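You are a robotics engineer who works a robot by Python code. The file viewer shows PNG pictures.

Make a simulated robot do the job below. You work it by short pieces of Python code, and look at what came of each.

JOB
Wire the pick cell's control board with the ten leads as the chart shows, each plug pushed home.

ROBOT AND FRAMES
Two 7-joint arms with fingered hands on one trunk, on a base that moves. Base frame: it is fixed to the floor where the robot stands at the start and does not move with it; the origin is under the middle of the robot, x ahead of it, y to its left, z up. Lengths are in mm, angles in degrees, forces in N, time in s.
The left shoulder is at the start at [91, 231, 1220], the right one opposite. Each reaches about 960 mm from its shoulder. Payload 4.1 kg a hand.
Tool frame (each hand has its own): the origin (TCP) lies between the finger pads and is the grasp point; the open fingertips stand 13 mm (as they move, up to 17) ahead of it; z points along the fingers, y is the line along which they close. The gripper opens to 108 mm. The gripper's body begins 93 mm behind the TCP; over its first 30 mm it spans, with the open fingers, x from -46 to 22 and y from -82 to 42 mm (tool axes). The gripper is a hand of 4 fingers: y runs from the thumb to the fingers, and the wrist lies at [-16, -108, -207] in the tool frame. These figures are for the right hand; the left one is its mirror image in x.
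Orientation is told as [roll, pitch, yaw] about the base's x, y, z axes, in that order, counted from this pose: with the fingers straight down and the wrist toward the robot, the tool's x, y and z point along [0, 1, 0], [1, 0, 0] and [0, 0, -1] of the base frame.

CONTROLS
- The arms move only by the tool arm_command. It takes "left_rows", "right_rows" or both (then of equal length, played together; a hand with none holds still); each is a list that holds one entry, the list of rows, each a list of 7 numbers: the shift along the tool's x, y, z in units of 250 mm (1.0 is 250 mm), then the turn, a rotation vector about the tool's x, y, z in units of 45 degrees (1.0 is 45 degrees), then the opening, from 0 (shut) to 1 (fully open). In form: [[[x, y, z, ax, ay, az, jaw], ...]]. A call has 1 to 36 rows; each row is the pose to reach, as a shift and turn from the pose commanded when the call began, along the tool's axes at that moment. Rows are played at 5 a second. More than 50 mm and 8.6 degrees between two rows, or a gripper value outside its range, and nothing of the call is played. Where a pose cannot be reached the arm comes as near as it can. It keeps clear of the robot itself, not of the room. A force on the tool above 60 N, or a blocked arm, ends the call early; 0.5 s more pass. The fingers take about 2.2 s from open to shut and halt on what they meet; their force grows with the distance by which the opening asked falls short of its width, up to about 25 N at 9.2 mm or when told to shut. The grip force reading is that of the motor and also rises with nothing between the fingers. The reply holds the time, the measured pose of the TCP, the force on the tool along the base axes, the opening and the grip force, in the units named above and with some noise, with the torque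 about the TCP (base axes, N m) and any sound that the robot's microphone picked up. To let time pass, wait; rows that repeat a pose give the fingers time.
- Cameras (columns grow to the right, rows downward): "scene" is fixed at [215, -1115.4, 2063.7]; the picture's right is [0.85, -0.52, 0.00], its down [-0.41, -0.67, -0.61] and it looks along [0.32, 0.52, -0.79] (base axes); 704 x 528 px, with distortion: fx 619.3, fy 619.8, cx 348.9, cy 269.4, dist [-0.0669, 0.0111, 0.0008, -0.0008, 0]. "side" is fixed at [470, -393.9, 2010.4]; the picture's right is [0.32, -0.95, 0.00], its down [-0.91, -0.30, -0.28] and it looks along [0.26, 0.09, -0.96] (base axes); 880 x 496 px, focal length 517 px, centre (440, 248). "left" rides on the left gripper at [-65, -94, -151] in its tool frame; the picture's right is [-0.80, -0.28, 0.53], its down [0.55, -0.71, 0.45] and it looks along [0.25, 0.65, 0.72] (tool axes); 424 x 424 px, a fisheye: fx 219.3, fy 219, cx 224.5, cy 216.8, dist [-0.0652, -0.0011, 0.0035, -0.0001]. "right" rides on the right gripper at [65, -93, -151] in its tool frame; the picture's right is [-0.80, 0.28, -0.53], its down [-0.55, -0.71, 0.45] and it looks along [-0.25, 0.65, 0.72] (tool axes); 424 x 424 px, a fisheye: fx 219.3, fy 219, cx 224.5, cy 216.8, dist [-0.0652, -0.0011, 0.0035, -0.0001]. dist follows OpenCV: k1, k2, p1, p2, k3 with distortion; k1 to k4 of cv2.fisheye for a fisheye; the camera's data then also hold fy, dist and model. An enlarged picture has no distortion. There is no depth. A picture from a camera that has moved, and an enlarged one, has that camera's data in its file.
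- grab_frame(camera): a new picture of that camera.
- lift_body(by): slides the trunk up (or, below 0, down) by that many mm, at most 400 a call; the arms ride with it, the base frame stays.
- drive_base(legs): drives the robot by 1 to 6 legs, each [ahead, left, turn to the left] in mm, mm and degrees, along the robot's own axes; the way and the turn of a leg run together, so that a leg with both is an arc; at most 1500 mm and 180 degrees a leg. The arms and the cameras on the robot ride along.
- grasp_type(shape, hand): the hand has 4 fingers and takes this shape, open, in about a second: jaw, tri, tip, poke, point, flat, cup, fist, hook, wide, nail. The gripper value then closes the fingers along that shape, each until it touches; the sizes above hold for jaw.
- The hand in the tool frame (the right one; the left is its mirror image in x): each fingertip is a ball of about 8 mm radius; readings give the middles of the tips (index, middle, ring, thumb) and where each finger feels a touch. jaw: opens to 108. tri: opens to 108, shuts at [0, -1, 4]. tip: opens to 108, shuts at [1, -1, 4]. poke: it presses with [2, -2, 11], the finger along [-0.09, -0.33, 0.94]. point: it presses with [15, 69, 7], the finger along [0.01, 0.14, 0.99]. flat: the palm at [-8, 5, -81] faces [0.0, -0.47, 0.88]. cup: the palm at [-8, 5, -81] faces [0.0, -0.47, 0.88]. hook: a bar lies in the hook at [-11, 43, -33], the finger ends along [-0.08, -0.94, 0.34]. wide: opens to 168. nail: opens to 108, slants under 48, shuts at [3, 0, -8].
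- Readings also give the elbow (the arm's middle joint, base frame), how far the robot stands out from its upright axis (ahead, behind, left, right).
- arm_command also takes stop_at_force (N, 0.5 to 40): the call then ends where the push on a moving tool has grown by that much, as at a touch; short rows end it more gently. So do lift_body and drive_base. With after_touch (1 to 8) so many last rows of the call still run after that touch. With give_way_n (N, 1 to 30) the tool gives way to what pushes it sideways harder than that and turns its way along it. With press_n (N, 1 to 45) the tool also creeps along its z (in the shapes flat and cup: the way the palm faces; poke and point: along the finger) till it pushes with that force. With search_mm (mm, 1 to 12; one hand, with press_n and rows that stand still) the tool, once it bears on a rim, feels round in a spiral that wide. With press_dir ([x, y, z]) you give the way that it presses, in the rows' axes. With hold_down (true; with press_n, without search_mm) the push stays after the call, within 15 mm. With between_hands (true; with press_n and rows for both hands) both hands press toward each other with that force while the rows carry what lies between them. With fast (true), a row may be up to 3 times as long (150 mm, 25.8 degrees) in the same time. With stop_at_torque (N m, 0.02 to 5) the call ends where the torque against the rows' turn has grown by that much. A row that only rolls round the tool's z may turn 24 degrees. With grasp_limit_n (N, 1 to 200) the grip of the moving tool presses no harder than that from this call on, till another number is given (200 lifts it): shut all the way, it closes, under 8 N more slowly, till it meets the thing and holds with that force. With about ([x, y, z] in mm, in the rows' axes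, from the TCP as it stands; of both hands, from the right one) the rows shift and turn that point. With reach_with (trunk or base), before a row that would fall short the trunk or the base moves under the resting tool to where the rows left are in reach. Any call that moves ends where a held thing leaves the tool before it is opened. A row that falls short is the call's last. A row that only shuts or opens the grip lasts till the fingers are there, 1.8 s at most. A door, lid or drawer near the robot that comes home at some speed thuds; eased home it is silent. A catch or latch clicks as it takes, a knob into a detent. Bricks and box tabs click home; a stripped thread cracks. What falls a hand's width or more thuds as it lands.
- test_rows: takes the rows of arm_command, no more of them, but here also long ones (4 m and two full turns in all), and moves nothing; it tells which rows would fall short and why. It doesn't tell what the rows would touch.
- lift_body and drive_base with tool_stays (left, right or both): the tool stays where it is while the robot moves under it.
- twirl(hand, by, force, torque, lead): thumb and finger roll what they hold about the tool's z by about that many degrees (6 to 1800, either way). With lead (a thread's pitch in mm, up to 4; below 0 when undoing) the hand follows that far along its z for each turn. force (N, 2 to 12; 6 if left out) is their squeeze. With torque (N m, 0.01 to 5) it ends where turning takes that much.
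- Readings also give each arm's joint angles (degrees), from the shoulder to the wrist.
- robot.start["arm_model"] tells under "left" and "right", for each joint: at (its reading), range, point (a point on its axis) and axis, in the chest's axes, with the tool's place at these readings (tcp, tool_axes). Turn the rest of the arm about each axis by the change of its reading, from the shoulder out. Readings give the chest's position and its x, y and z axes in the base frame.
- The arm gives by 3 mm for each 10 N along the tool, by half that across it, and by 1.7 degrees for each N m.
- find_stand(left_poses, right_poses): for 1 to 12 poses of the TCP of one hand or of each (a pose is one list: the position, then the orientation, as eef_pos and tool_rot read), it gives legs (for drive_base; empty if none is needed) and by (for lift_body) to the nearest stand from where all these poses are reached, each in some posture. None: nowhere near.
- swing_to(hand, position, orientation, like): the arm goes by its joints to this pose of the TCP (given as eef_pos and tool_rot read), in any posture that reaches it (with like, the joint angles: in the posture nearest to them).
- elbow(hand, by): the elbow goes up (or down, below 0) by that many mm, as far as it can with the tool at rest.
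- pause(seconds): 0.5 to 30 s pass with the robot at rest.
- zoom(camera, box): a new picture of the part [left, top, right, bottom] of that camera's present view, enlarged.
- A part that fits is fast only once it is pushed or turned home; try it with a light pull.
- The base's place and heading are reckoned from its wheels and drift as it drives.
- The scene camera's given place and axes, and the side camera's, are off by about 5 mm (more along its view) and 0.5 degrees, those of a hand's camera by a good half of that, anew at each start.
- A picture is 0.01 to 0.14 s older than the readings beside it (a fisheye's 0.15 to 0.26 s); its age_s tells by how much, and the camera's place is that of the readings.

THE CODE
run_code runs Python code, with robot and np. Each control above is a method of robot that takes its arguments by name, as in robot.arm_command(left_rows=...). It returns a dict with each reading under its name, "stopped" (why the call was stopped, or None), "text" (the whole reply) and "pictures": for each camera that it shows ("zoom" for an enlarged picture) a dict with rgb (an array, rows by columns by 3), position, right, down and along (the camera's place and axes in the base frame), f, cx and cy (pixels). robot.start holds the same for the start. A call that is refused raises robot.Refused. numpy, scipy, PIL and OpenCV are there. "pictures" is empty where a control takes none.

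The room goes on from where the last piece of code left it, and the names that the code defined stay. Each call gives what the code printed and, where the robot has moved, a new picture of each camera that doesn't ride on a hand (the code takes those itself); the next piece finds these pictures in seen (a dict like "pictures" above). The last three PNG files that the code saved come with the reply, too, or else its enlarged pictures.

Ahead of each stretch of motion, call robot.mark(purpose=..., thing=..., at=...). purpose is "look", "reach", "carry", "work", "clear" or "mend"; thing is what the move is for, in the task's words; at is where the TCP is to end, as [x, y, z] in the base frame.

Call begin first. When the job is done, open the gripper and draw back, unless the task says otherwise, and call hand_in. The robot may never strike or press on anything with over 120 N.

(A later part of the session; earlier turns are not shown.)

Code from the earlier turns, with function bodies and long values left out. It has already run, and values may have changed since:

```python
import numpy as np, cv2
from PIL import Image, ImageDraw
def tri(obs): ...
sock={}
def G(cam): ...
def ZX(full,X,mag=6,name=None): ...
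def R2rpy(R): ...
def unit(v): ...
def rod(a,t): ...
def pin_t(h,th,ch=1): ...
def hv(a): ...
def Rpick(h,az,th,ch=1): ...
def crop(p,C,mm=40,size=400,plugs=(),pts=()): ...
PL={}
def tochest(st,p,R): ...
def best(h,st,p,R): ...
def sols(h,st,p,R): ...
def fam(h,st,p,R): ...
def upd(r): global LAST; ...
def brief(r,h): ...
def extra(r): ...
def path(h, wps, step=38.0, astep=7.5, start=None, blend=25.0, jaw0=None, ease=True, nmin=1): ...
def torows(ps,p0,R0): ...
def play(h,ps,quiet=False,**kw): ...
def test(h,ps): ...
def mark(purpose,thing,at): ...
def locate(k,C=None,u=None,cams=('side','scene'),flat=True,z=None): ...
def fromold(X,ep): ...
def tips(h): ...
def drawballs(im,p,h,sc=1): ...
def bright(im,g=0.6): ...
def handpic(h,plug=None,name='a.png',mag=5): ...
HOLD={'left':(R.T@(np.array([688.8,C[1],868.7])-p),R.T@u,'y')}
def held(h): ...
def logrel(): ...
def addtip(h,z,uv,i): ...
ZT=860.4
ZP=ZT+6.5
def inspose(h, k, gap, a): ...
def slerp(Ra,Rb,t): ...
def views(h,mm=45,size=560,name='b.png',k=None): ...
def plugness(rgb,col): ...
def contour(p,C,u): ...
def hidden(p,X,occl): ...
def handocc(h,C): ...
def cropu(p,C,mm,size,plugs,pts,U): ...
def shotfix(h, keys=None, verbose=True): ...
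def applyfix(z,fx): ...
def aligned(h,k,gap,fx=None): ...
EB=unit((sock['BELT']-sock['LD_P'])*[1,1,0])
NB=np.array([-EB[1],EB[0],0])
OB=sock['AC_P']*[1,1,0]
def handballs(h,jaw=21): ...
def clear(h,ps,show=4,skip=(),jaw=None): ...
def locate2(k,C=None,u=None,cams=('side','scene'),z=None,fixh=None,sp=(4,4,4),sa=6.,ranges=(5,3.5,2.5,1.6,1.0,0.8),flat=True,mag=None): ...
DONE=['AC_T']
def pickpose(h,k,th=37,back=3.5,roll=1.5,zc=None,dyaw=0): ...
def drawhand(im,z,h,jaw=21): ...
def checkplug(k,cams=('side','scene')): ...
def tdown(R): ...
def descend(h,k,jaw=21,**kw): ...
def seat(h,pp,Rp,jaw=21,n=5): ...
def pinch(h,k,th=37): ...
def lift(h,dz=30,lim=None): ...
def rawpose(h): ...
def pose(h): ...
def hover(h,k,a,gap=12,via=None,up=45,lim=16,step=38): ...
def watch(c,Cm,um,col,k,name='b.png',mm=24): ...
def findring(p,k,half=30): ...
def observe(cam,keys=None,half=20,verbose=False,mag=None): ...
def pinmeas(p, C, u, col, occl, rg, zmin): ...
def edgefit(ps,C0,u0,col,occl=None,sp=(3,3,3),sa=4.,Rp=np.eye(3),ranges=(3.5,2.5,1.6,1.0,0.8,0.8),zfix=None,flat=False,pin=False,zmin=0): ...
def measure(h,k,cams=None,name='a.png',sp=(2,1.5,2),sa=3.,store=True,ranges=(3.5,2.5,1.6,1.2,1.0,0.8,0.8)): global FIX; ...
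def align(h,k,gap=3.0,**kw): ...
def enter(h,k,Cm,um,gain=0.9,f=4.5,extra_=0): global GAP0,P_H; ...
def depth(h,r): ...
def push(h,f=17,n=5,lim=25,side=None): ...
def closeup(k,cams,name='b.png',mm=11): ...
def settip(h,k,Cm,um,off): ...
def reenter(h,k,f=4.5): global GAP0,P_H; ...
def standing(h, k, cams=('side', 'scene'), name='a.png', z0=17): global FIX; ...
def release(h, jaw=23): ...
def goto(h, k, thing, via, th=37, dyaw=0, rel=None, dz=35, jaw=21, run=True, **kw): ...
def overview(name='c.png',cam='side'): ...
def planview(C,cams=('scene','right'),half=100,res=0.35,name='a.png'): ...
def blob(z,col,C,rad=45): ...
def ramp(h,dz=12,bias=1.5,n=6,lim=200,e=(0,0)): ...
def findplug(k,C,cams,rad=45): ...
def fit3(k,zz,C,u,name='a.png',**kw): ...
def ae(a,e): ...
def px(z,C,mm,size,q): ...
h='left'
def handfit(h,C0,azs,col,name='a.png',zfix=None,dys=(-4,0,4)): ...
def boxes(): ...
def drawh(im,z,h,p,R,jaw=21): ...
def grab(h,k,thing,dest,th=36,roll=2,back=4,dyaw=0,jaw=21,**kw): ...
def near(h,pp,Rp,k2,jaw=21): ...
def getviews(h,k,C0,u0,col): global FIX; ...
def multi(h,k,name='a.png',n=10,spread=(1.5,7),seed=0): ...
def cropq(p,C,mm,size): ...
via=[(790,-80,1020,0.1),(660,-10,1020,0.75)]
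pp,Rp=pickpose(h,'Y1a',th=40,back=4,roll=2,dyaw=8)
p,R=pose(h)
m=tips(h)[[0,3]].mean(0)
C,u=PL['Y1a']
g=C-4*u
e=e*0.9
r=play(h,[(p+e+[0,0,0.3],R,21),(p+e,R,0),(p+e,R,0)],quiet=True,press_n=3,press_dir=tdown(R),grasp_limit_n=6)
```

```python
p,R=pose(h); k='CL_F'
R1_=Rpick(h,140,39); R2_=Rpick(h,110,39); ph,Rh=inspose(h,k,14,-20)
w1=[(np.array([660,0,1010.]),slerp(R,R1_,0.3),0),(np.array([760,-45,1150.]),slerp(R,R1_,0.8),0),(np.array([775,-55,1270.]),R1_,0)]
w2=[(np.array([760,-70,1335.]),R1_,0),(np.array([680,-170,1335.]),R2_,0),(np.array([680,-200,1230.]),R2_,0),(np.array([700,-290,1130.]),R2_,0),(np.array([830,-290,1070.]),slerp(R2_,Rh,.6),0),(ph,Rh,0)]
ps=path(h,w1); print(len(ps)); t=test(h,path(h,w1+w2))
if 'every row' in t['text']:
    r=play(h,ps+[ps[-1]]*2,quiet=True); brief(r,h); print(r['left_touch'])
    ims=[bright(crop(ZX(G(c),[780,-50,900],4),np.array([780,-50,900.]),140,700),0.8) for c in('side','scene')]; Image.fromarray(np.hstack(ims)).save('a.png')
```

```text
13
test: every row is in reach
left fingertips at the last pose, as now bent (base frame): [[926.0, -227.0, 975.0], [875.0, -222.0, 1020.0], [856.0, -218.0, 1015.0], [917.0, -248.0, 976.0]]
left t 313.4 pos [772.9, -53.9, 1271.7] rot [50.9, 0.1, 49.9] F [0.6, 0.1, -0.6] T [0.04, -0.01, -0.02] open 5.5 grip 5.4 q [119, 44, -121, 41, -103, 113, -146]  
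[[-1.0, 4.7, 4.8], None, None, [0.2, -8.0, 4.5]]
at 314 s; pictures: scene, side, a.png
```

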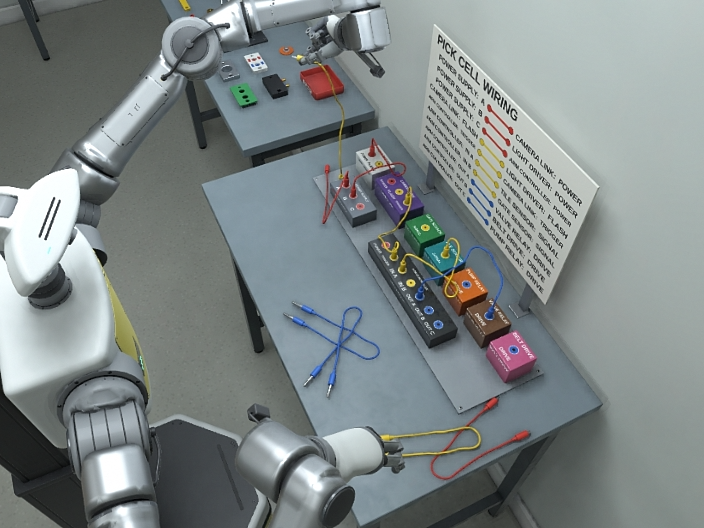

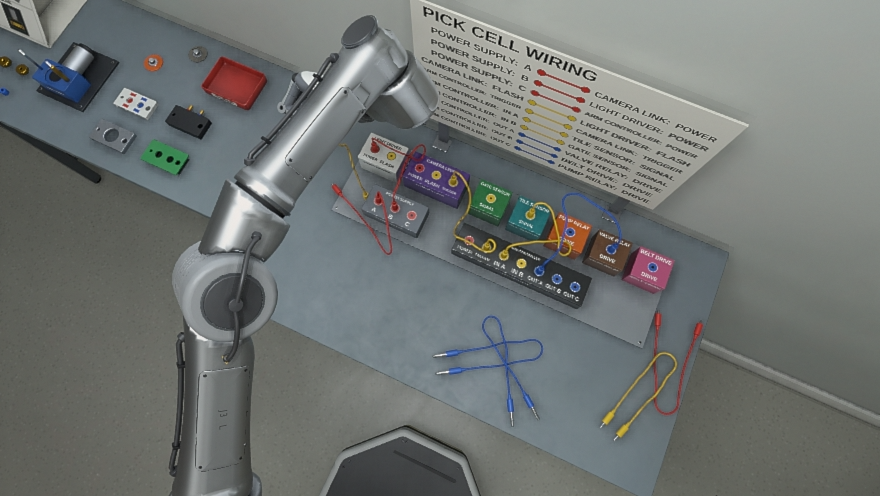

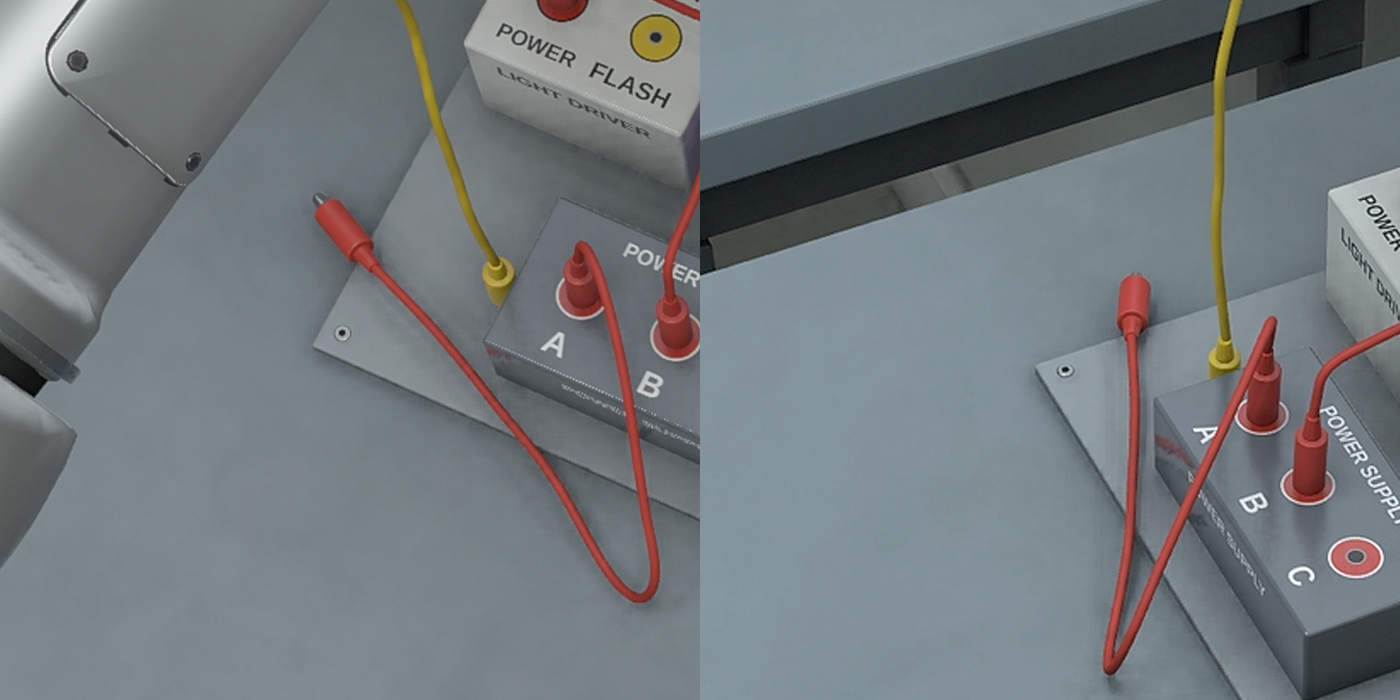

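```python
QS=[cropq(ZX(G(c),[780,-50,900],4),np.array([780,-50,900.]),140,700) for c in('side','scene')]
X,e=tri([(QS[0],[498,272]),(QS[1],[524,356])]); p,R=pose(h); print('top of body',X,e,X-p)
X,e=tri([(QS[0],[645,600]),(QS[1],[411,671])]); print('red loop tip',X,e)
Image.fromarray(locate2('R1a',C=[838,-20,871],u=52,flat=False)).save('a.png')
```

```text
top of body [829.2 -98.  910.2] [2.744550535963182, 2.74455053596327] [  56.8  -43.8 -362.2]
red loop tip [ 724.2 -192.9  877.2] [0.5101217683712579, 0.5101217683714957]
R1a [836.2 -19.3 872.3] az 58.9 el -10.0 {'n': [55, 51], 'pin': [], 'rms': 0.14, 'tipsd': [0.21, 0.26, 0.49]}
at 317 s; pictures: a.png
```

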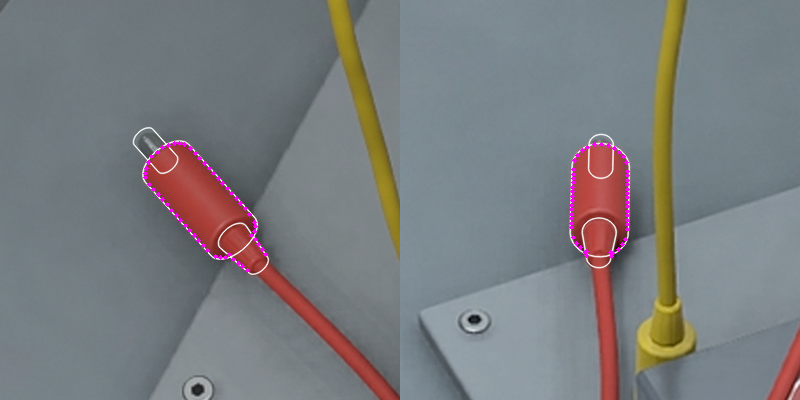

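```python
p,R=pose(h); R2_=Rpick(h,105,39)
w=[(np.array([715,-40,1300.]),slerp(R,R2_,0.4),0),(np.array([645,-85,1295.]),slerp(R,R2_,0.9),0),(np.array([636,-125,1268.]),R2_,0),(np.array([650,-185,1232.]),R2_,0),(np.array([672,-225,1195.]),R2_,0)]
ps=path(h,w,step=19,astep=4); print(len(ps)); t=test(h,ps)
if 'every row' in t['text']:
    r=play(h,ps+[ps[-1]],quiet=True); brief(r,h); print(r['left_touch'])
    planview([700,-230,ZP],('side','scene'),half=130,res=0.35,name='a.png')
```

```text
19
test: every row is in reach
left fingertips at the last pose, as now bent (base frame): [[683.0, -218.0, 1190.0], [682.0, -266.0, 1239.0], [679.0, -262.0, 1259.0], [660.0, -225.0, 1191.0]]
left t 324.1 pos [673.8, -224.1, 1194.1] rot [51.0, -0.2, 15.3] F [-0.1, -0.2, -0.5] T [0.01, -0.01, 0.01] open 5.5 grip 5.3 q [129, 45, -117, 92, -96, 103, -121]  
[[-1.4, 5.4, 6.0], None, None, [-2.3, -7.8, 5.5]]
at 324 s; pictures: scene, side, a.png
```

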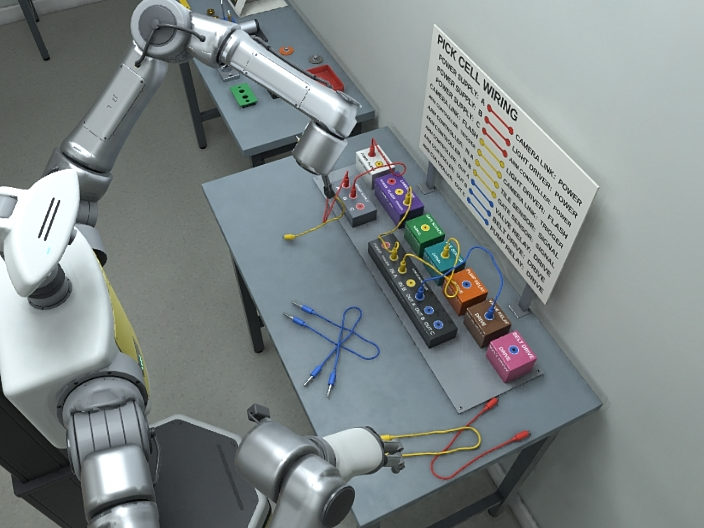

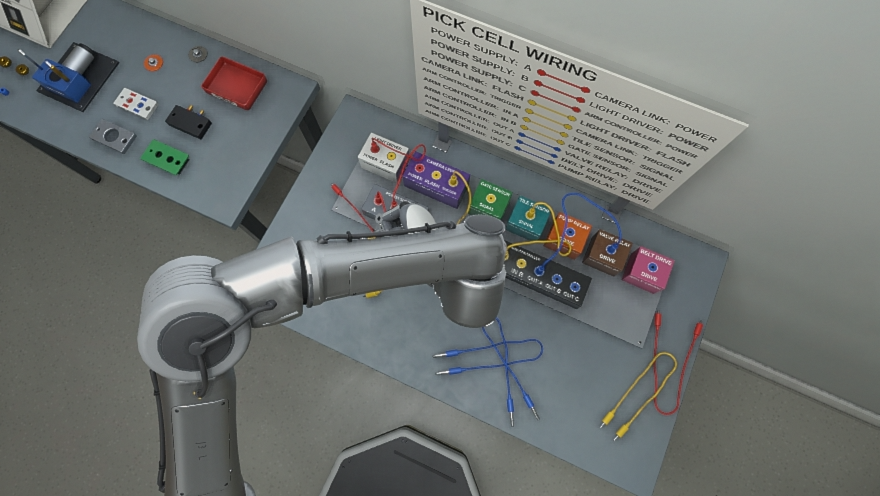

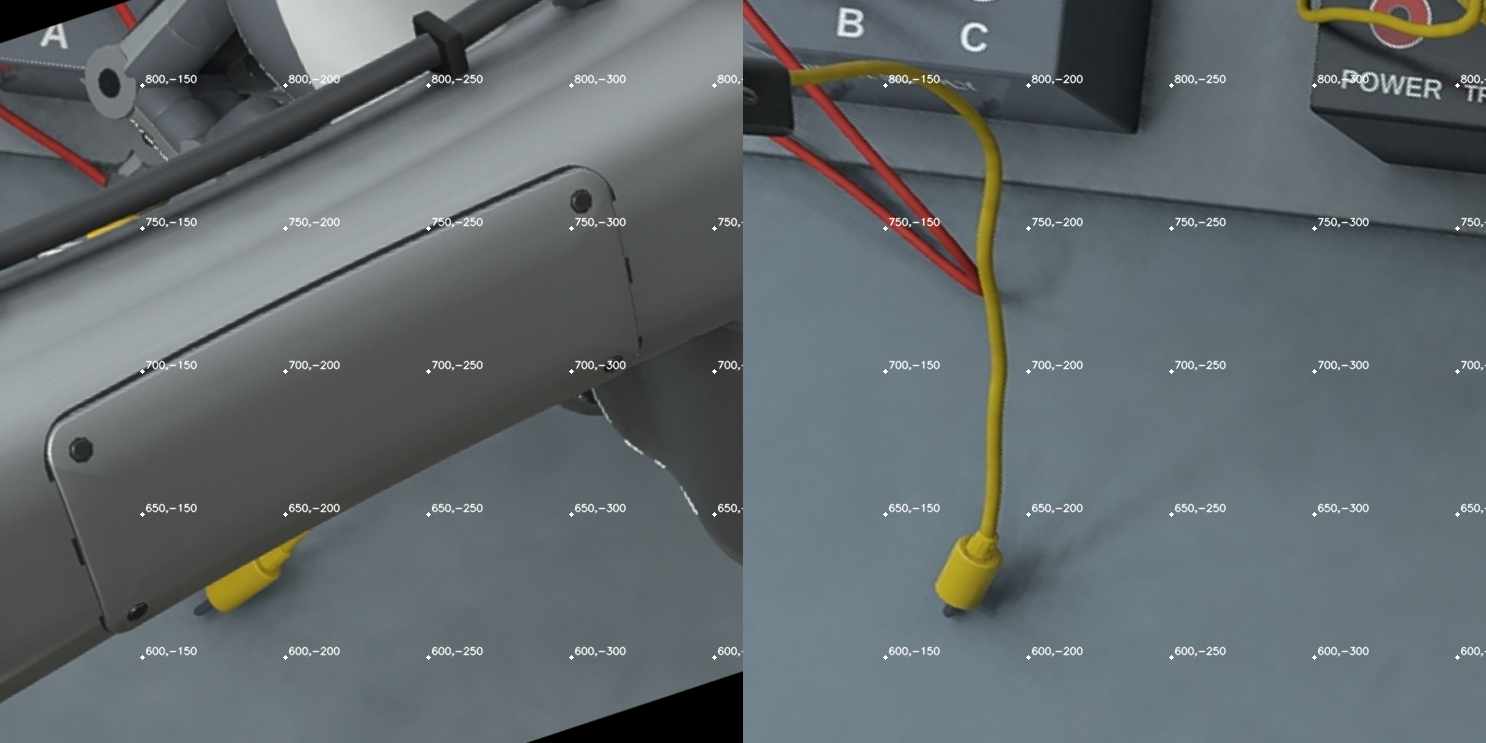

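```python
k='CL_F'
r=hover(h,k,-22,gap=14,via=[(725,-305,1150,0.1),(810,-260,1085,0.55),(895,-238,1035,0.95)],lim=12,step=30)
if r: print(r['left_fingertips']); Cm,um=measure(h,k,sa=5)
planview([760,-280,ZP],('right','scene'),half=130,res=0.35,name='b.png')
```

```text
clear: ttip/plugCL_T 18@18
test: every row is in reach
left fingertips at the last pose, as now bent (base frame): [[926.0, -230.0, 973.0], [876.0, -223.0, 1018.0], [857.0, -218.0, 1013.0], [916.0, -252.0, 973.0]]
left t 329.1 pos [918.8, -237.4, 976.2] rot [-38.9, -0.2, 67.7] F [1.2, -0.8, -0.5] T [0.05, 0.02, -0.04] open 3.9 grip 5.1 q [98, 45, -111, 72, -122, 61, -27]  
 touch [[-1.8, 2.9, 5.5], None, None, [-2.4, -7.7, 6.0]] None
[[-0.8, 9.1, 5.3], [10.3, -2.8, -61.9], [27.0, -5.2, -70.2], [-0.6, -13.4, 4.1]]
shot 2 shift [-1.4  0.6  0. ] rot [0.04, 0.05, -0.05] res 0.01
shot 8 shift [-1.4  0.3 -1. ] rot [0.07, 0.03, 0.15] res 0.19
plug in tool [-1.9 -3.5  8. ] theta 50.9 side 6.2 {'n': [29, 20, 21, 5], 'pin': [0, 0, 0, 1], 'rms': 0.15, 'tipsd': [1.14, 0.76, 0.43]}
tip - socket [-4.2  1.6 16.3] lean xy deg [-8.6 10.4]
at 329 s; pictures: scene, side, a.png, b.png
```

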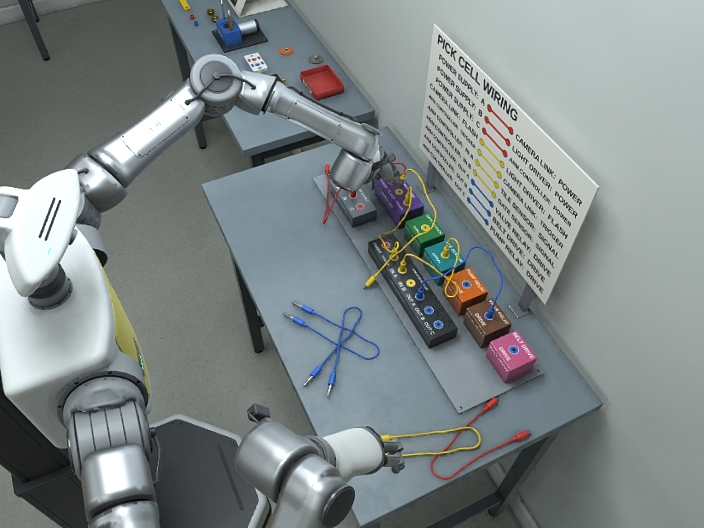

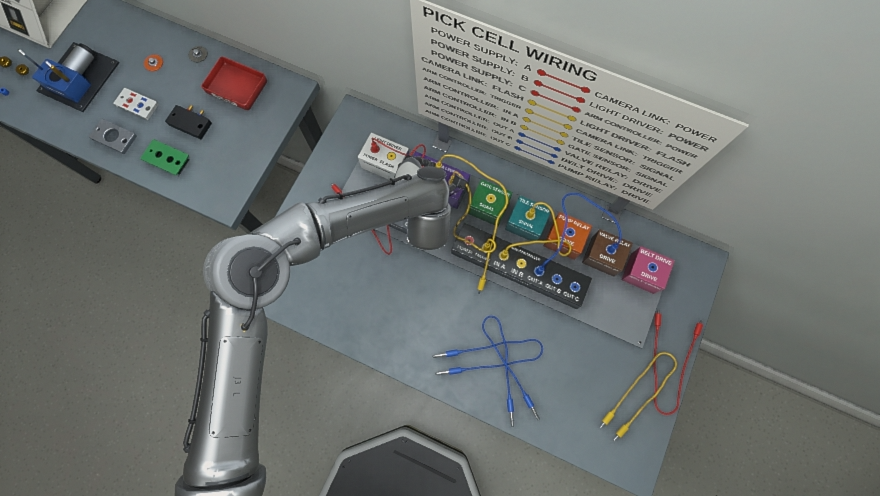

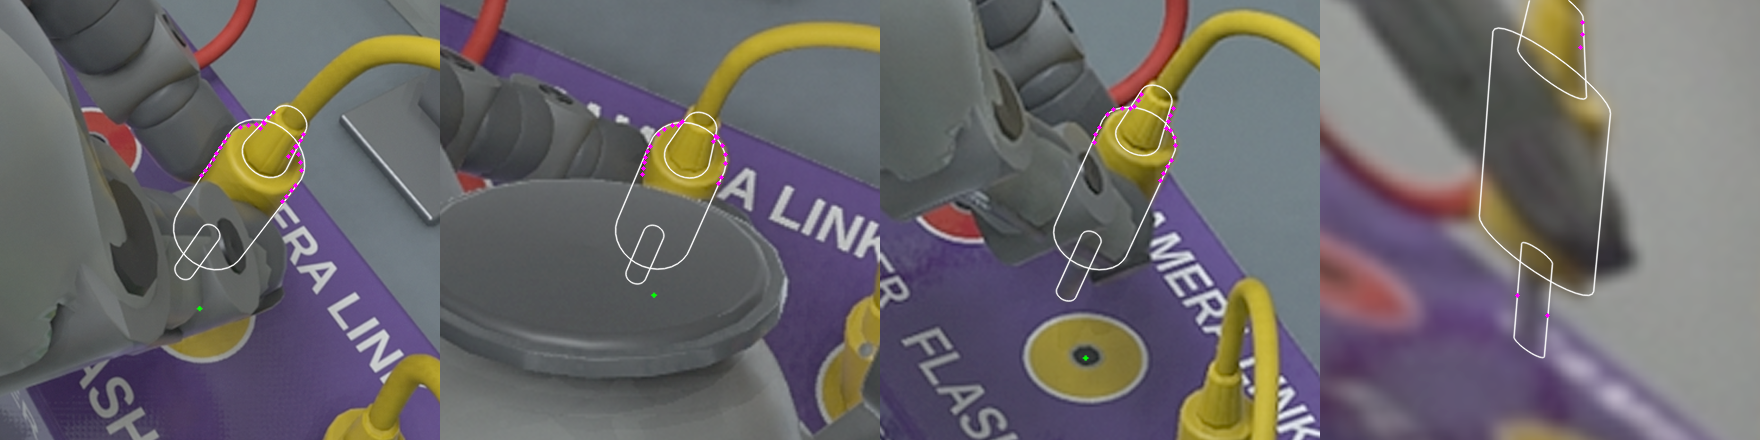

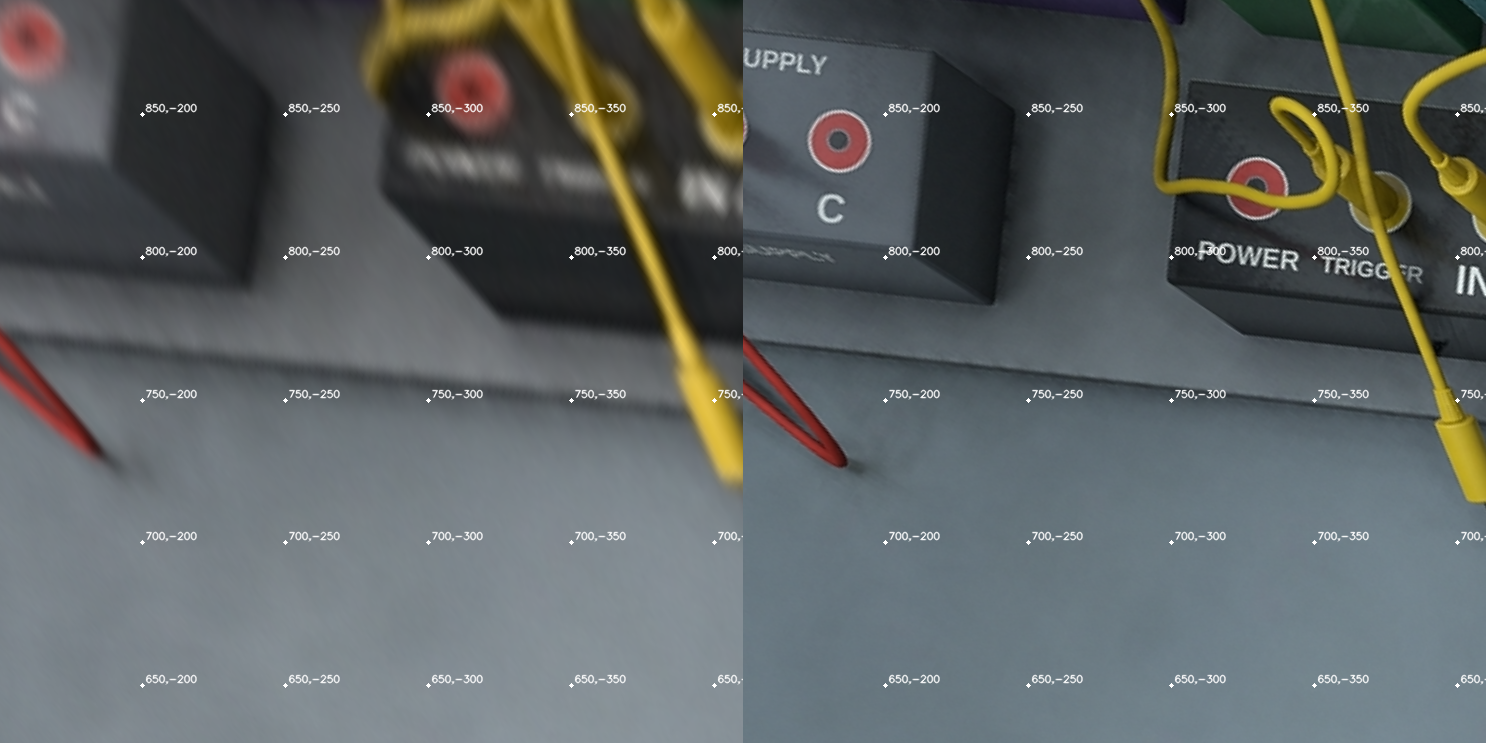

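```python
Cm,um=multi(h,k,n=8,spread=(1.2,5))
_boxes1=boxes
def boxes():
    B=_boxes1()
    for k in DONE:
        e,n=(sock[k]-OB)@EB,(sock[k]-OB)@NB; B['plug'+k]=(e-5.5,e+5.5,n-5.5,n+5.5,0,sock[k][2]+26); B['sleeve'+k]=(e-3,e+3,n-3,n+3,0,sock[k][2]+37)
    return B
pa,Ra=aligned(h,k,3); print(R2rpy(Ra)); clear(h,(pa-[0,0,17],Ra,13),show=6)
for a in (-10,10):
    Rb=rod([0,0,1.],np.radians(a))@Ra; pb=pa+Ra@HOLD[h][0]-Rb@HOLD[h][0]; print(a,end=' '); clear(h,(pb-[0,0,17],Rb,13),show=6)
```

```text
129 tool [-2.  -4.   7.7] tip [-5.3  0.8 16.6] lean [-10.4   9.3] {'n': [28, 21, 22, 6], 'pin': [0, 0, 0, 1], 'rms': 0.13, 'tipsd': [1.15, 0.83, 0.45]}
129 tool [-2.1 -3.7  7.8] tip [-4.5  1.4 16.5] lean [-9.  10.2] {'n': [29, 20, 22, 6], 'pin': [0, 0, 0, 1], 'rms': 0.13, 'tipsd': [1.2, 0.77, 0.41]}
127 tool [-2.  -3.8  7.8] tip [-4.8  1.2 16.5] lean [-9.6  9.9] {'n': [29, 20, 22, 6], 'pin': [0, 0, 0, 1], 'rms': 0.14, 'tipsd': [1.2, 0.8, 0.4]}
127 tool [-2.  -3.9  7.7] tip [-5.1  1.  16.6] lean [-10.    9.7] {'n': [29, 20, 22, 6], 'pin': [0, 0, 0, 1], 'rms': 0.14, 'tipsd': [1.19, 0.82, 0.41]}
[-52.2   4.5  67.3]
clear: itip/mCL 4@0, ttip/mCL 5@0, ring/mCL 9@0, index/mCL 13@0, thumb/mCL 17@0, palm/sleevePS_B 18@0
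-10 clear: itip/mCL 4@0, ttip/mCL 5@0, ring/mCL 6@0, index/mCL 13@0, thumb/mCL 17@0, middle/mCL 20@0
10 clear: itip/mCL 4@0, ttip/mCL 5@0, index/mCL 13@0, ring/mCL 14@0, palm/sleevePS_B 16@0, ring/sleevePS_B 17@0
at 329 s; pictures: a.png
```

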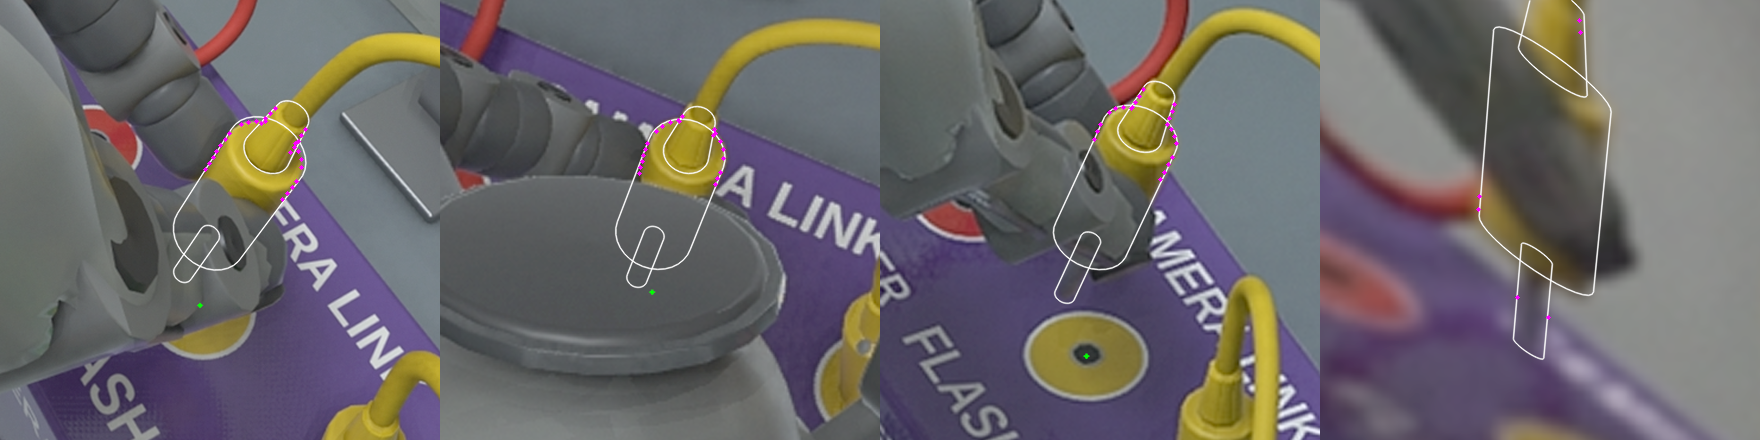

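```python
pa,Ra=aligned(h,k,4); ps=path(h,[(pa,Ra,0)],step=6,astep=3.5); ps+=[ps[-1]]*2
r=play(h,ps,quiet=True); brief(r,h); print(r['left_touch'],r['left_fingertips'])
Cm,um=multi(h,k,n=6,spread=(0.8,3)); closeup(k,('scene','right','side'))
```

```text
left t 330.8 pos [918.6, -232.3, 961.4] rot [-52.4, 4.4, 67.0] F [0.2, 0.0, -0.1] T [-0.02, -0.02, 0.03] open 3.9 grip 5.4 q [95, 48, -110, 80, -138, 57, -6]  
[[-1.8, 4.0, 5.8], None, None, [-1.9, -6.9, 6.1]] [[-0.8, 9.1, 5.3], [10.3, -2.8, -61.9], [27.0, -5.2, -70.2], [-0.6, -13.4, 4.1]]
142 tool [-1.5 -4.   7.7] tip [-0.2 -0.8  4.6] lean [-2.3 -1.8] {'n': [27, 29, 28, 0], 'pin': [0, 0, 1, 0], 'rms': 0.12, 'tipsd': [0.6, 0.6, 0.32]}
142 tool [-1.6 -3.8  7.8] tip [ 0.4 -0.1  4.6] lean [-1.4 -0.8] {'n': [27, 26, 28, 0], 'pin': [0, 0, 1, 0], 'rms': 0.1, 'tipsd': [0.66, 0.69, 0.35]}
141 tool [-1.5 -3.8  7.7] tip [ 0.3 -0.2  4.6] lean [-1.5 -0.9] {'n': [27, 27, 28, 0], 'pin': [0, 0, 1, 0], 'rms': 0.11, 'tipsd': [0.63, 0.66, 0.36]}
139 tool [-1.5 -3.8  7.7] tip [ 0.2 -0.3  4.6] lean [-1.6 -1. ] {'n': [27, 26, 28, 0], 'pin': [0, 0, 1, 0], 'rms': 0.11, 'tipsd': [0.66, 0.69, 0.33]}
at 331 s; pictures: scene, side, a.png, b.png
```

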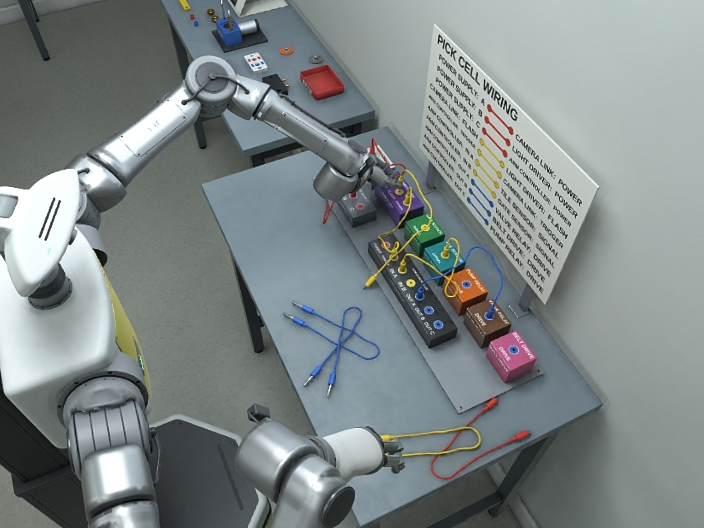

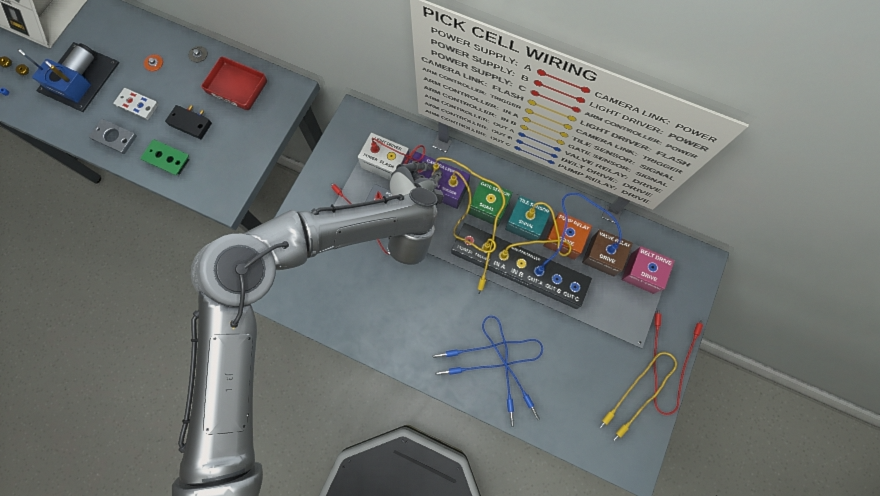

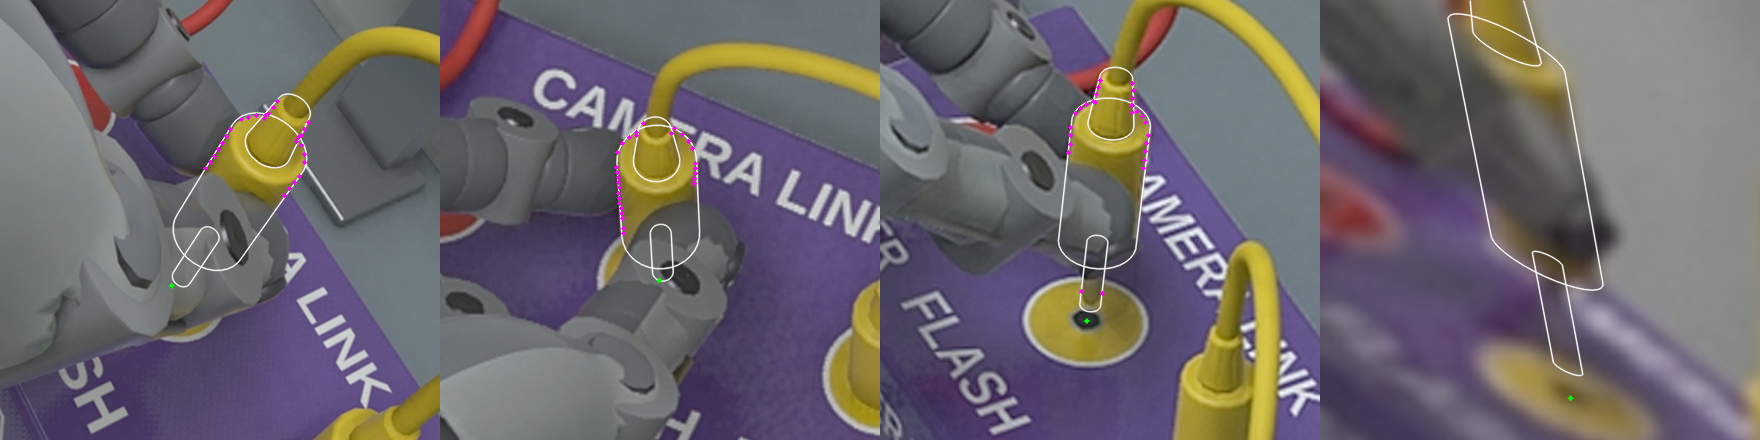

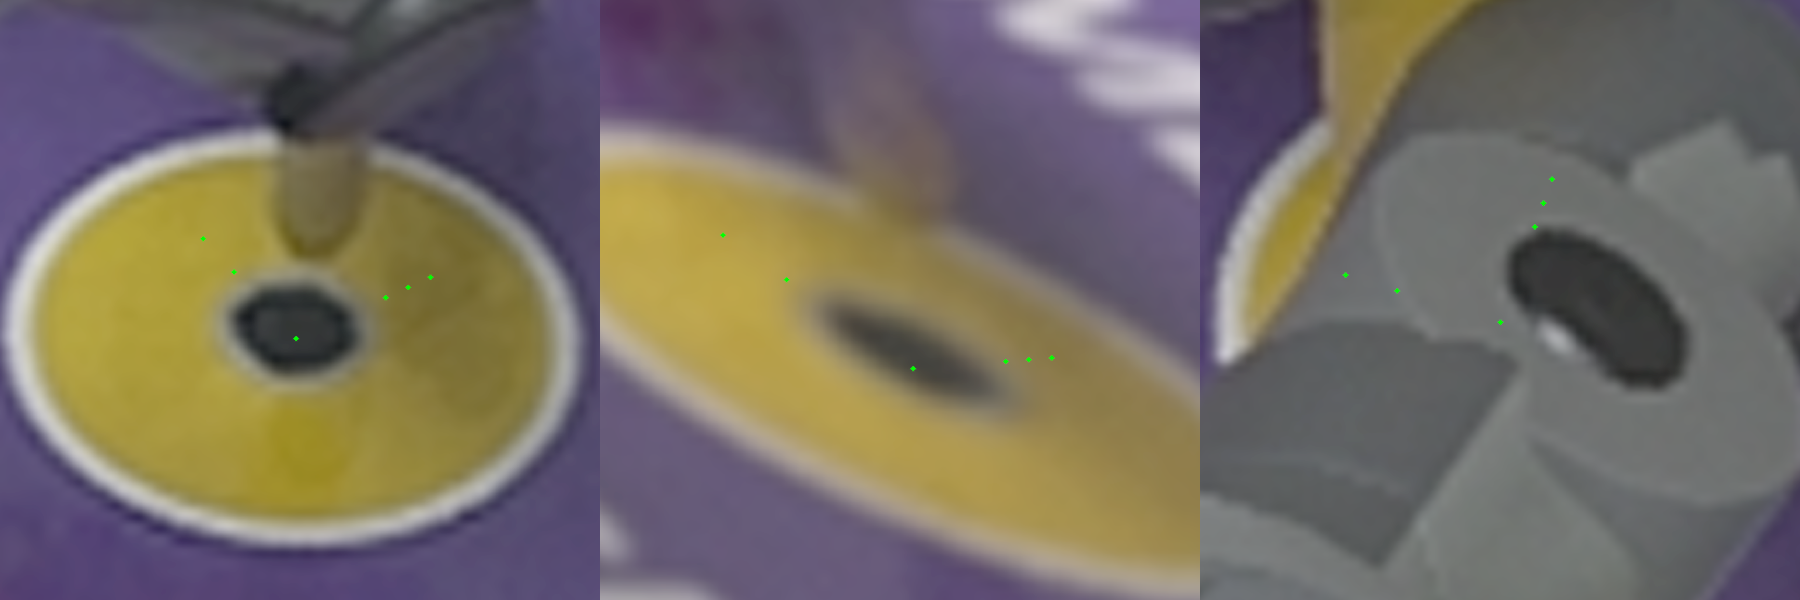

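```python
mark('work','yellow plug into CAMERA LINK FLASH',pose(h)[0]-[0,0,18.5])
r=enter(h,k,Cm,um,gain=0.4); dp=depth(h,r); C,d=standing(h,k,z0=27-max(dp,0)); print(r['left_fingertips'])
```

```text
left t 333.7 pos [918.6, -232.0, 951.2] rot [-52.3, 4.5, 67.1] F [-1.0, 0.2, -1.4] T [-0.02, 0.03, 0.01] open 2.8 grip 7.1 q [94, 48, -110, 80, -139, 57, -5] STOP stopped in row 11 (left hand): the force on the tool changed by as much as was asked; the commanded pose now lies on the row's line, as far along as the tool got
 depth by arm 5.0 shift [ 0.2 -0.1] touch [[-3.1, 3.4, 6.2], None, None, [-2.5, -7.0, 5.9]] heard None mean None
 depth by arm 5.0 shift [ 0.2 -0.1] touch [[-3.1, 3.4, 6.2], None, None, [-2.5, -7.0, 5.9]] heard None mean None
gap under shoulder 8.7 off [1.7 0.2] | plug from pinch: forward 3.7 side -1.8 up -1.9 [27, 29, 29]
[[-2.8, 7.4, 4.7], [10.3, -3.0, -62.7], [27.6, -4.9, -71.5], [-0.3, -12.0, 3.3]]
at 334 s; pictures: scene, side, a.png
```

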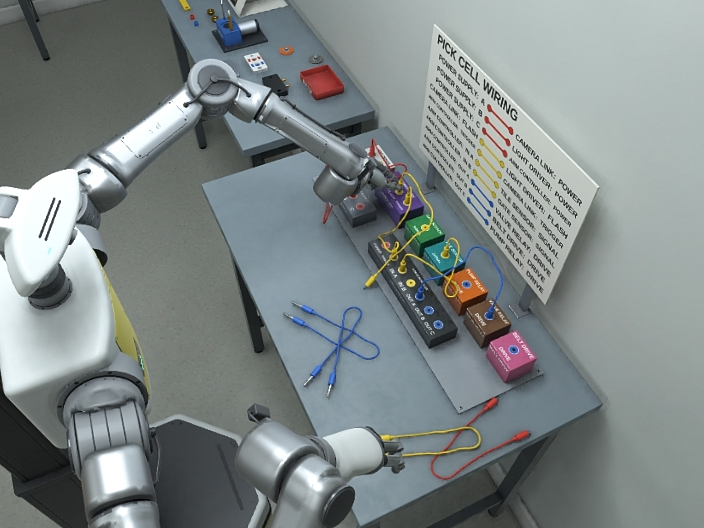

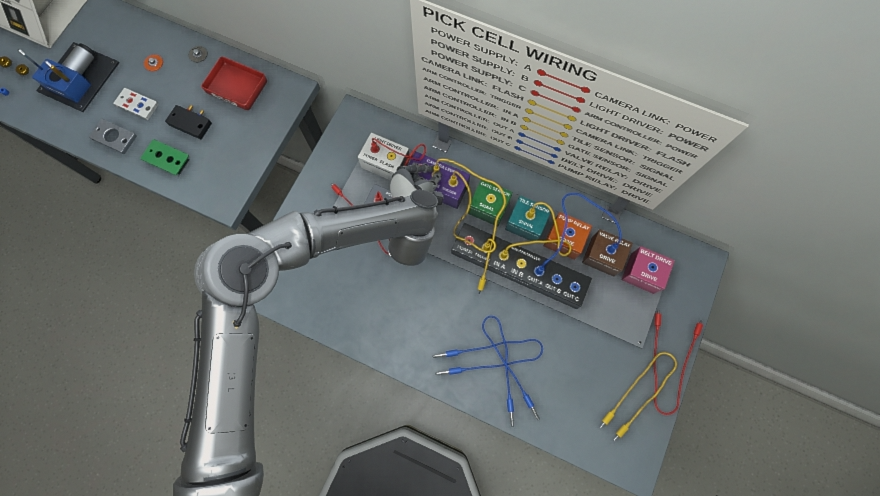

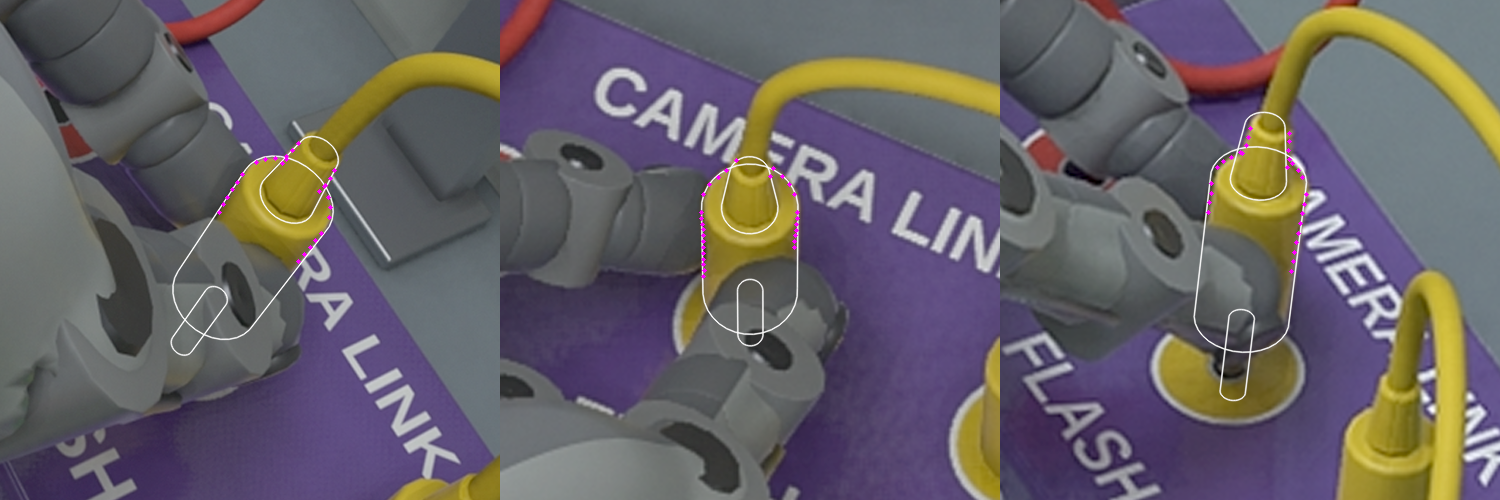

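```python
def regrip(h,fwd,up,jaw=17):
    p,R=pose(h); fw=unit(R[:,2]*[1,1,0]); p2=p+fw*fwd+[0,0,up]
    r=play(h,[(p,R,jaw),(p2,R,jaw),(p2,R,jaw),(p2,R,0),(p2,R,0)],quiet=True,grasp_limit_n=16); brief(r,h); print(r[h+'_touch'],r[h+'_fingertips']); return r
regrip(h,3.0,1.5); C,d=standing(h,k,z0=21.5)
```

```text
left t 336.5 pos [921.0, -234.8, 953.3] rot [-52.3, 4.5, 67.1] F [-2.0, -1.8, 0.3] T [-0.01, 0.02, -0.01] open 5.7 grip 16.2 q [94, 47, -109, 79, -138, 57, -6]  
[[-2.7, 6.6, 4.2], None, None, [-1.2, -5.8, 5.2]] [[-1.0, 10.2, 3.9], [8.4, -3.5, -58.0], [26.7, -7.6, -66.1], [-1.6, -11.0, 2.8]]
gap under shoulder 10.5 off [1.3 0. ] | plug from pinch: forward 1.5 side -3.4 up -2.1 [26, 24, 21]
at 336 s; pictures: scene, side, a.png
```

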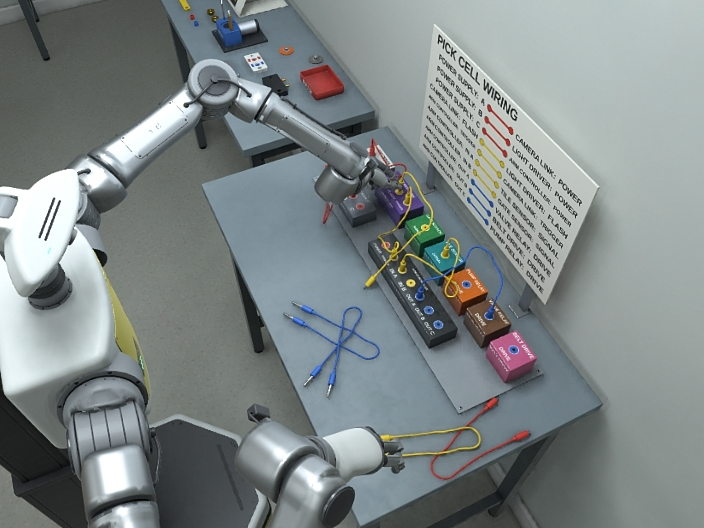

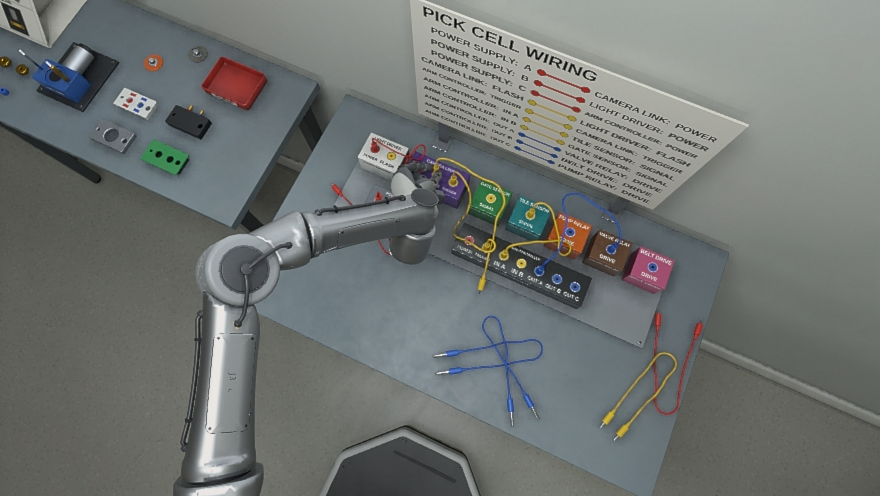

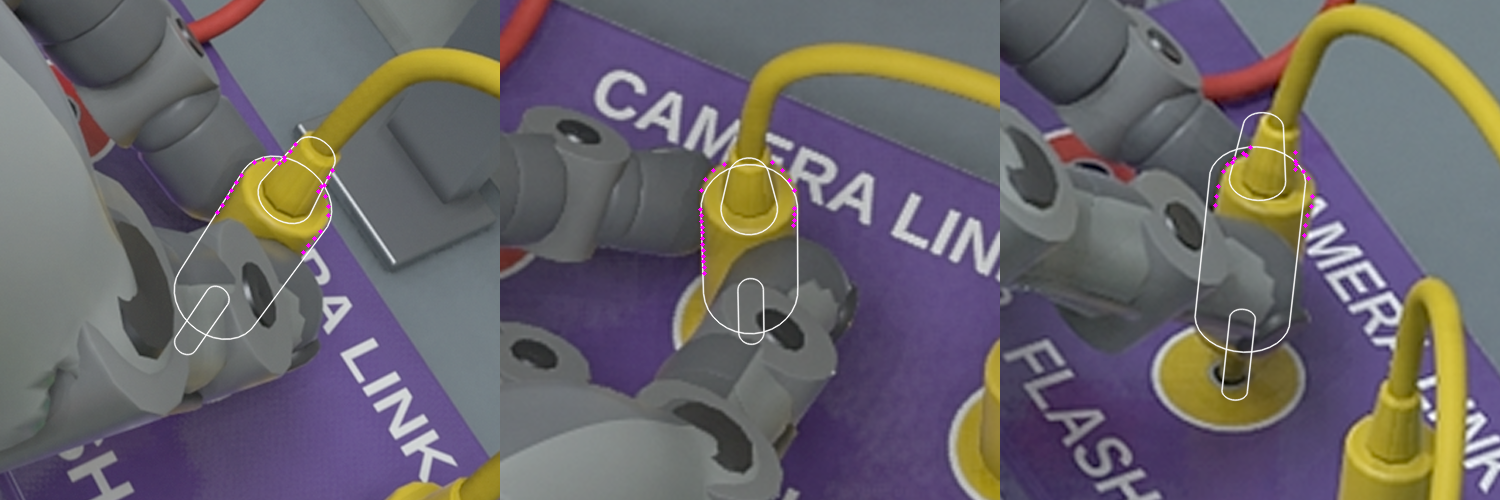

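```python
p,R=pose(h); e=np.array([-1.8,-0.4,0])
rows=[(p+e*min(1,(i+1)/2)+[0,0,-dz],R,0) for i,dz in enumerate([0.3,1.5,3.5,6,8.5,11,11])]
r=play(h,rows,quiet=True,grasp_limit_n=200); brief(r,h); depth(h,r); C,d=standing(h,k,z0=17.5); print(r['left_fingertips'])
```

```text
left t 338.4 pos [918.5, -233.5, 946.2] rot [-52.5, 4.5, 67.1] F [-5.9, 1.3, 5.8] T [0.01, 0.03, -0.04] open 2.1 grip 5.0 q [93, 47, -109, 79, -139, 57, -4]  
 depth by arm 10.9 shift [-0.3 -1. ] touch [[-2.8, 2.3, 5.6], None, None, [-2.6, -2.9, 6.3]] heard None mean None
gap under shoulder -1.7 off [ 0.8 -2. ] | plug from pinch: forward 5.5 side -5.5 up -7.8 [16, 12, 19]
[[-2.6, 6.1, 2.9], [9.1, -3.9, -54.6], [27.1, -7.4, -64.8], [-2.6, -5.3, 2.5]]
at 338 s; pictures: scene, side, a.png
```

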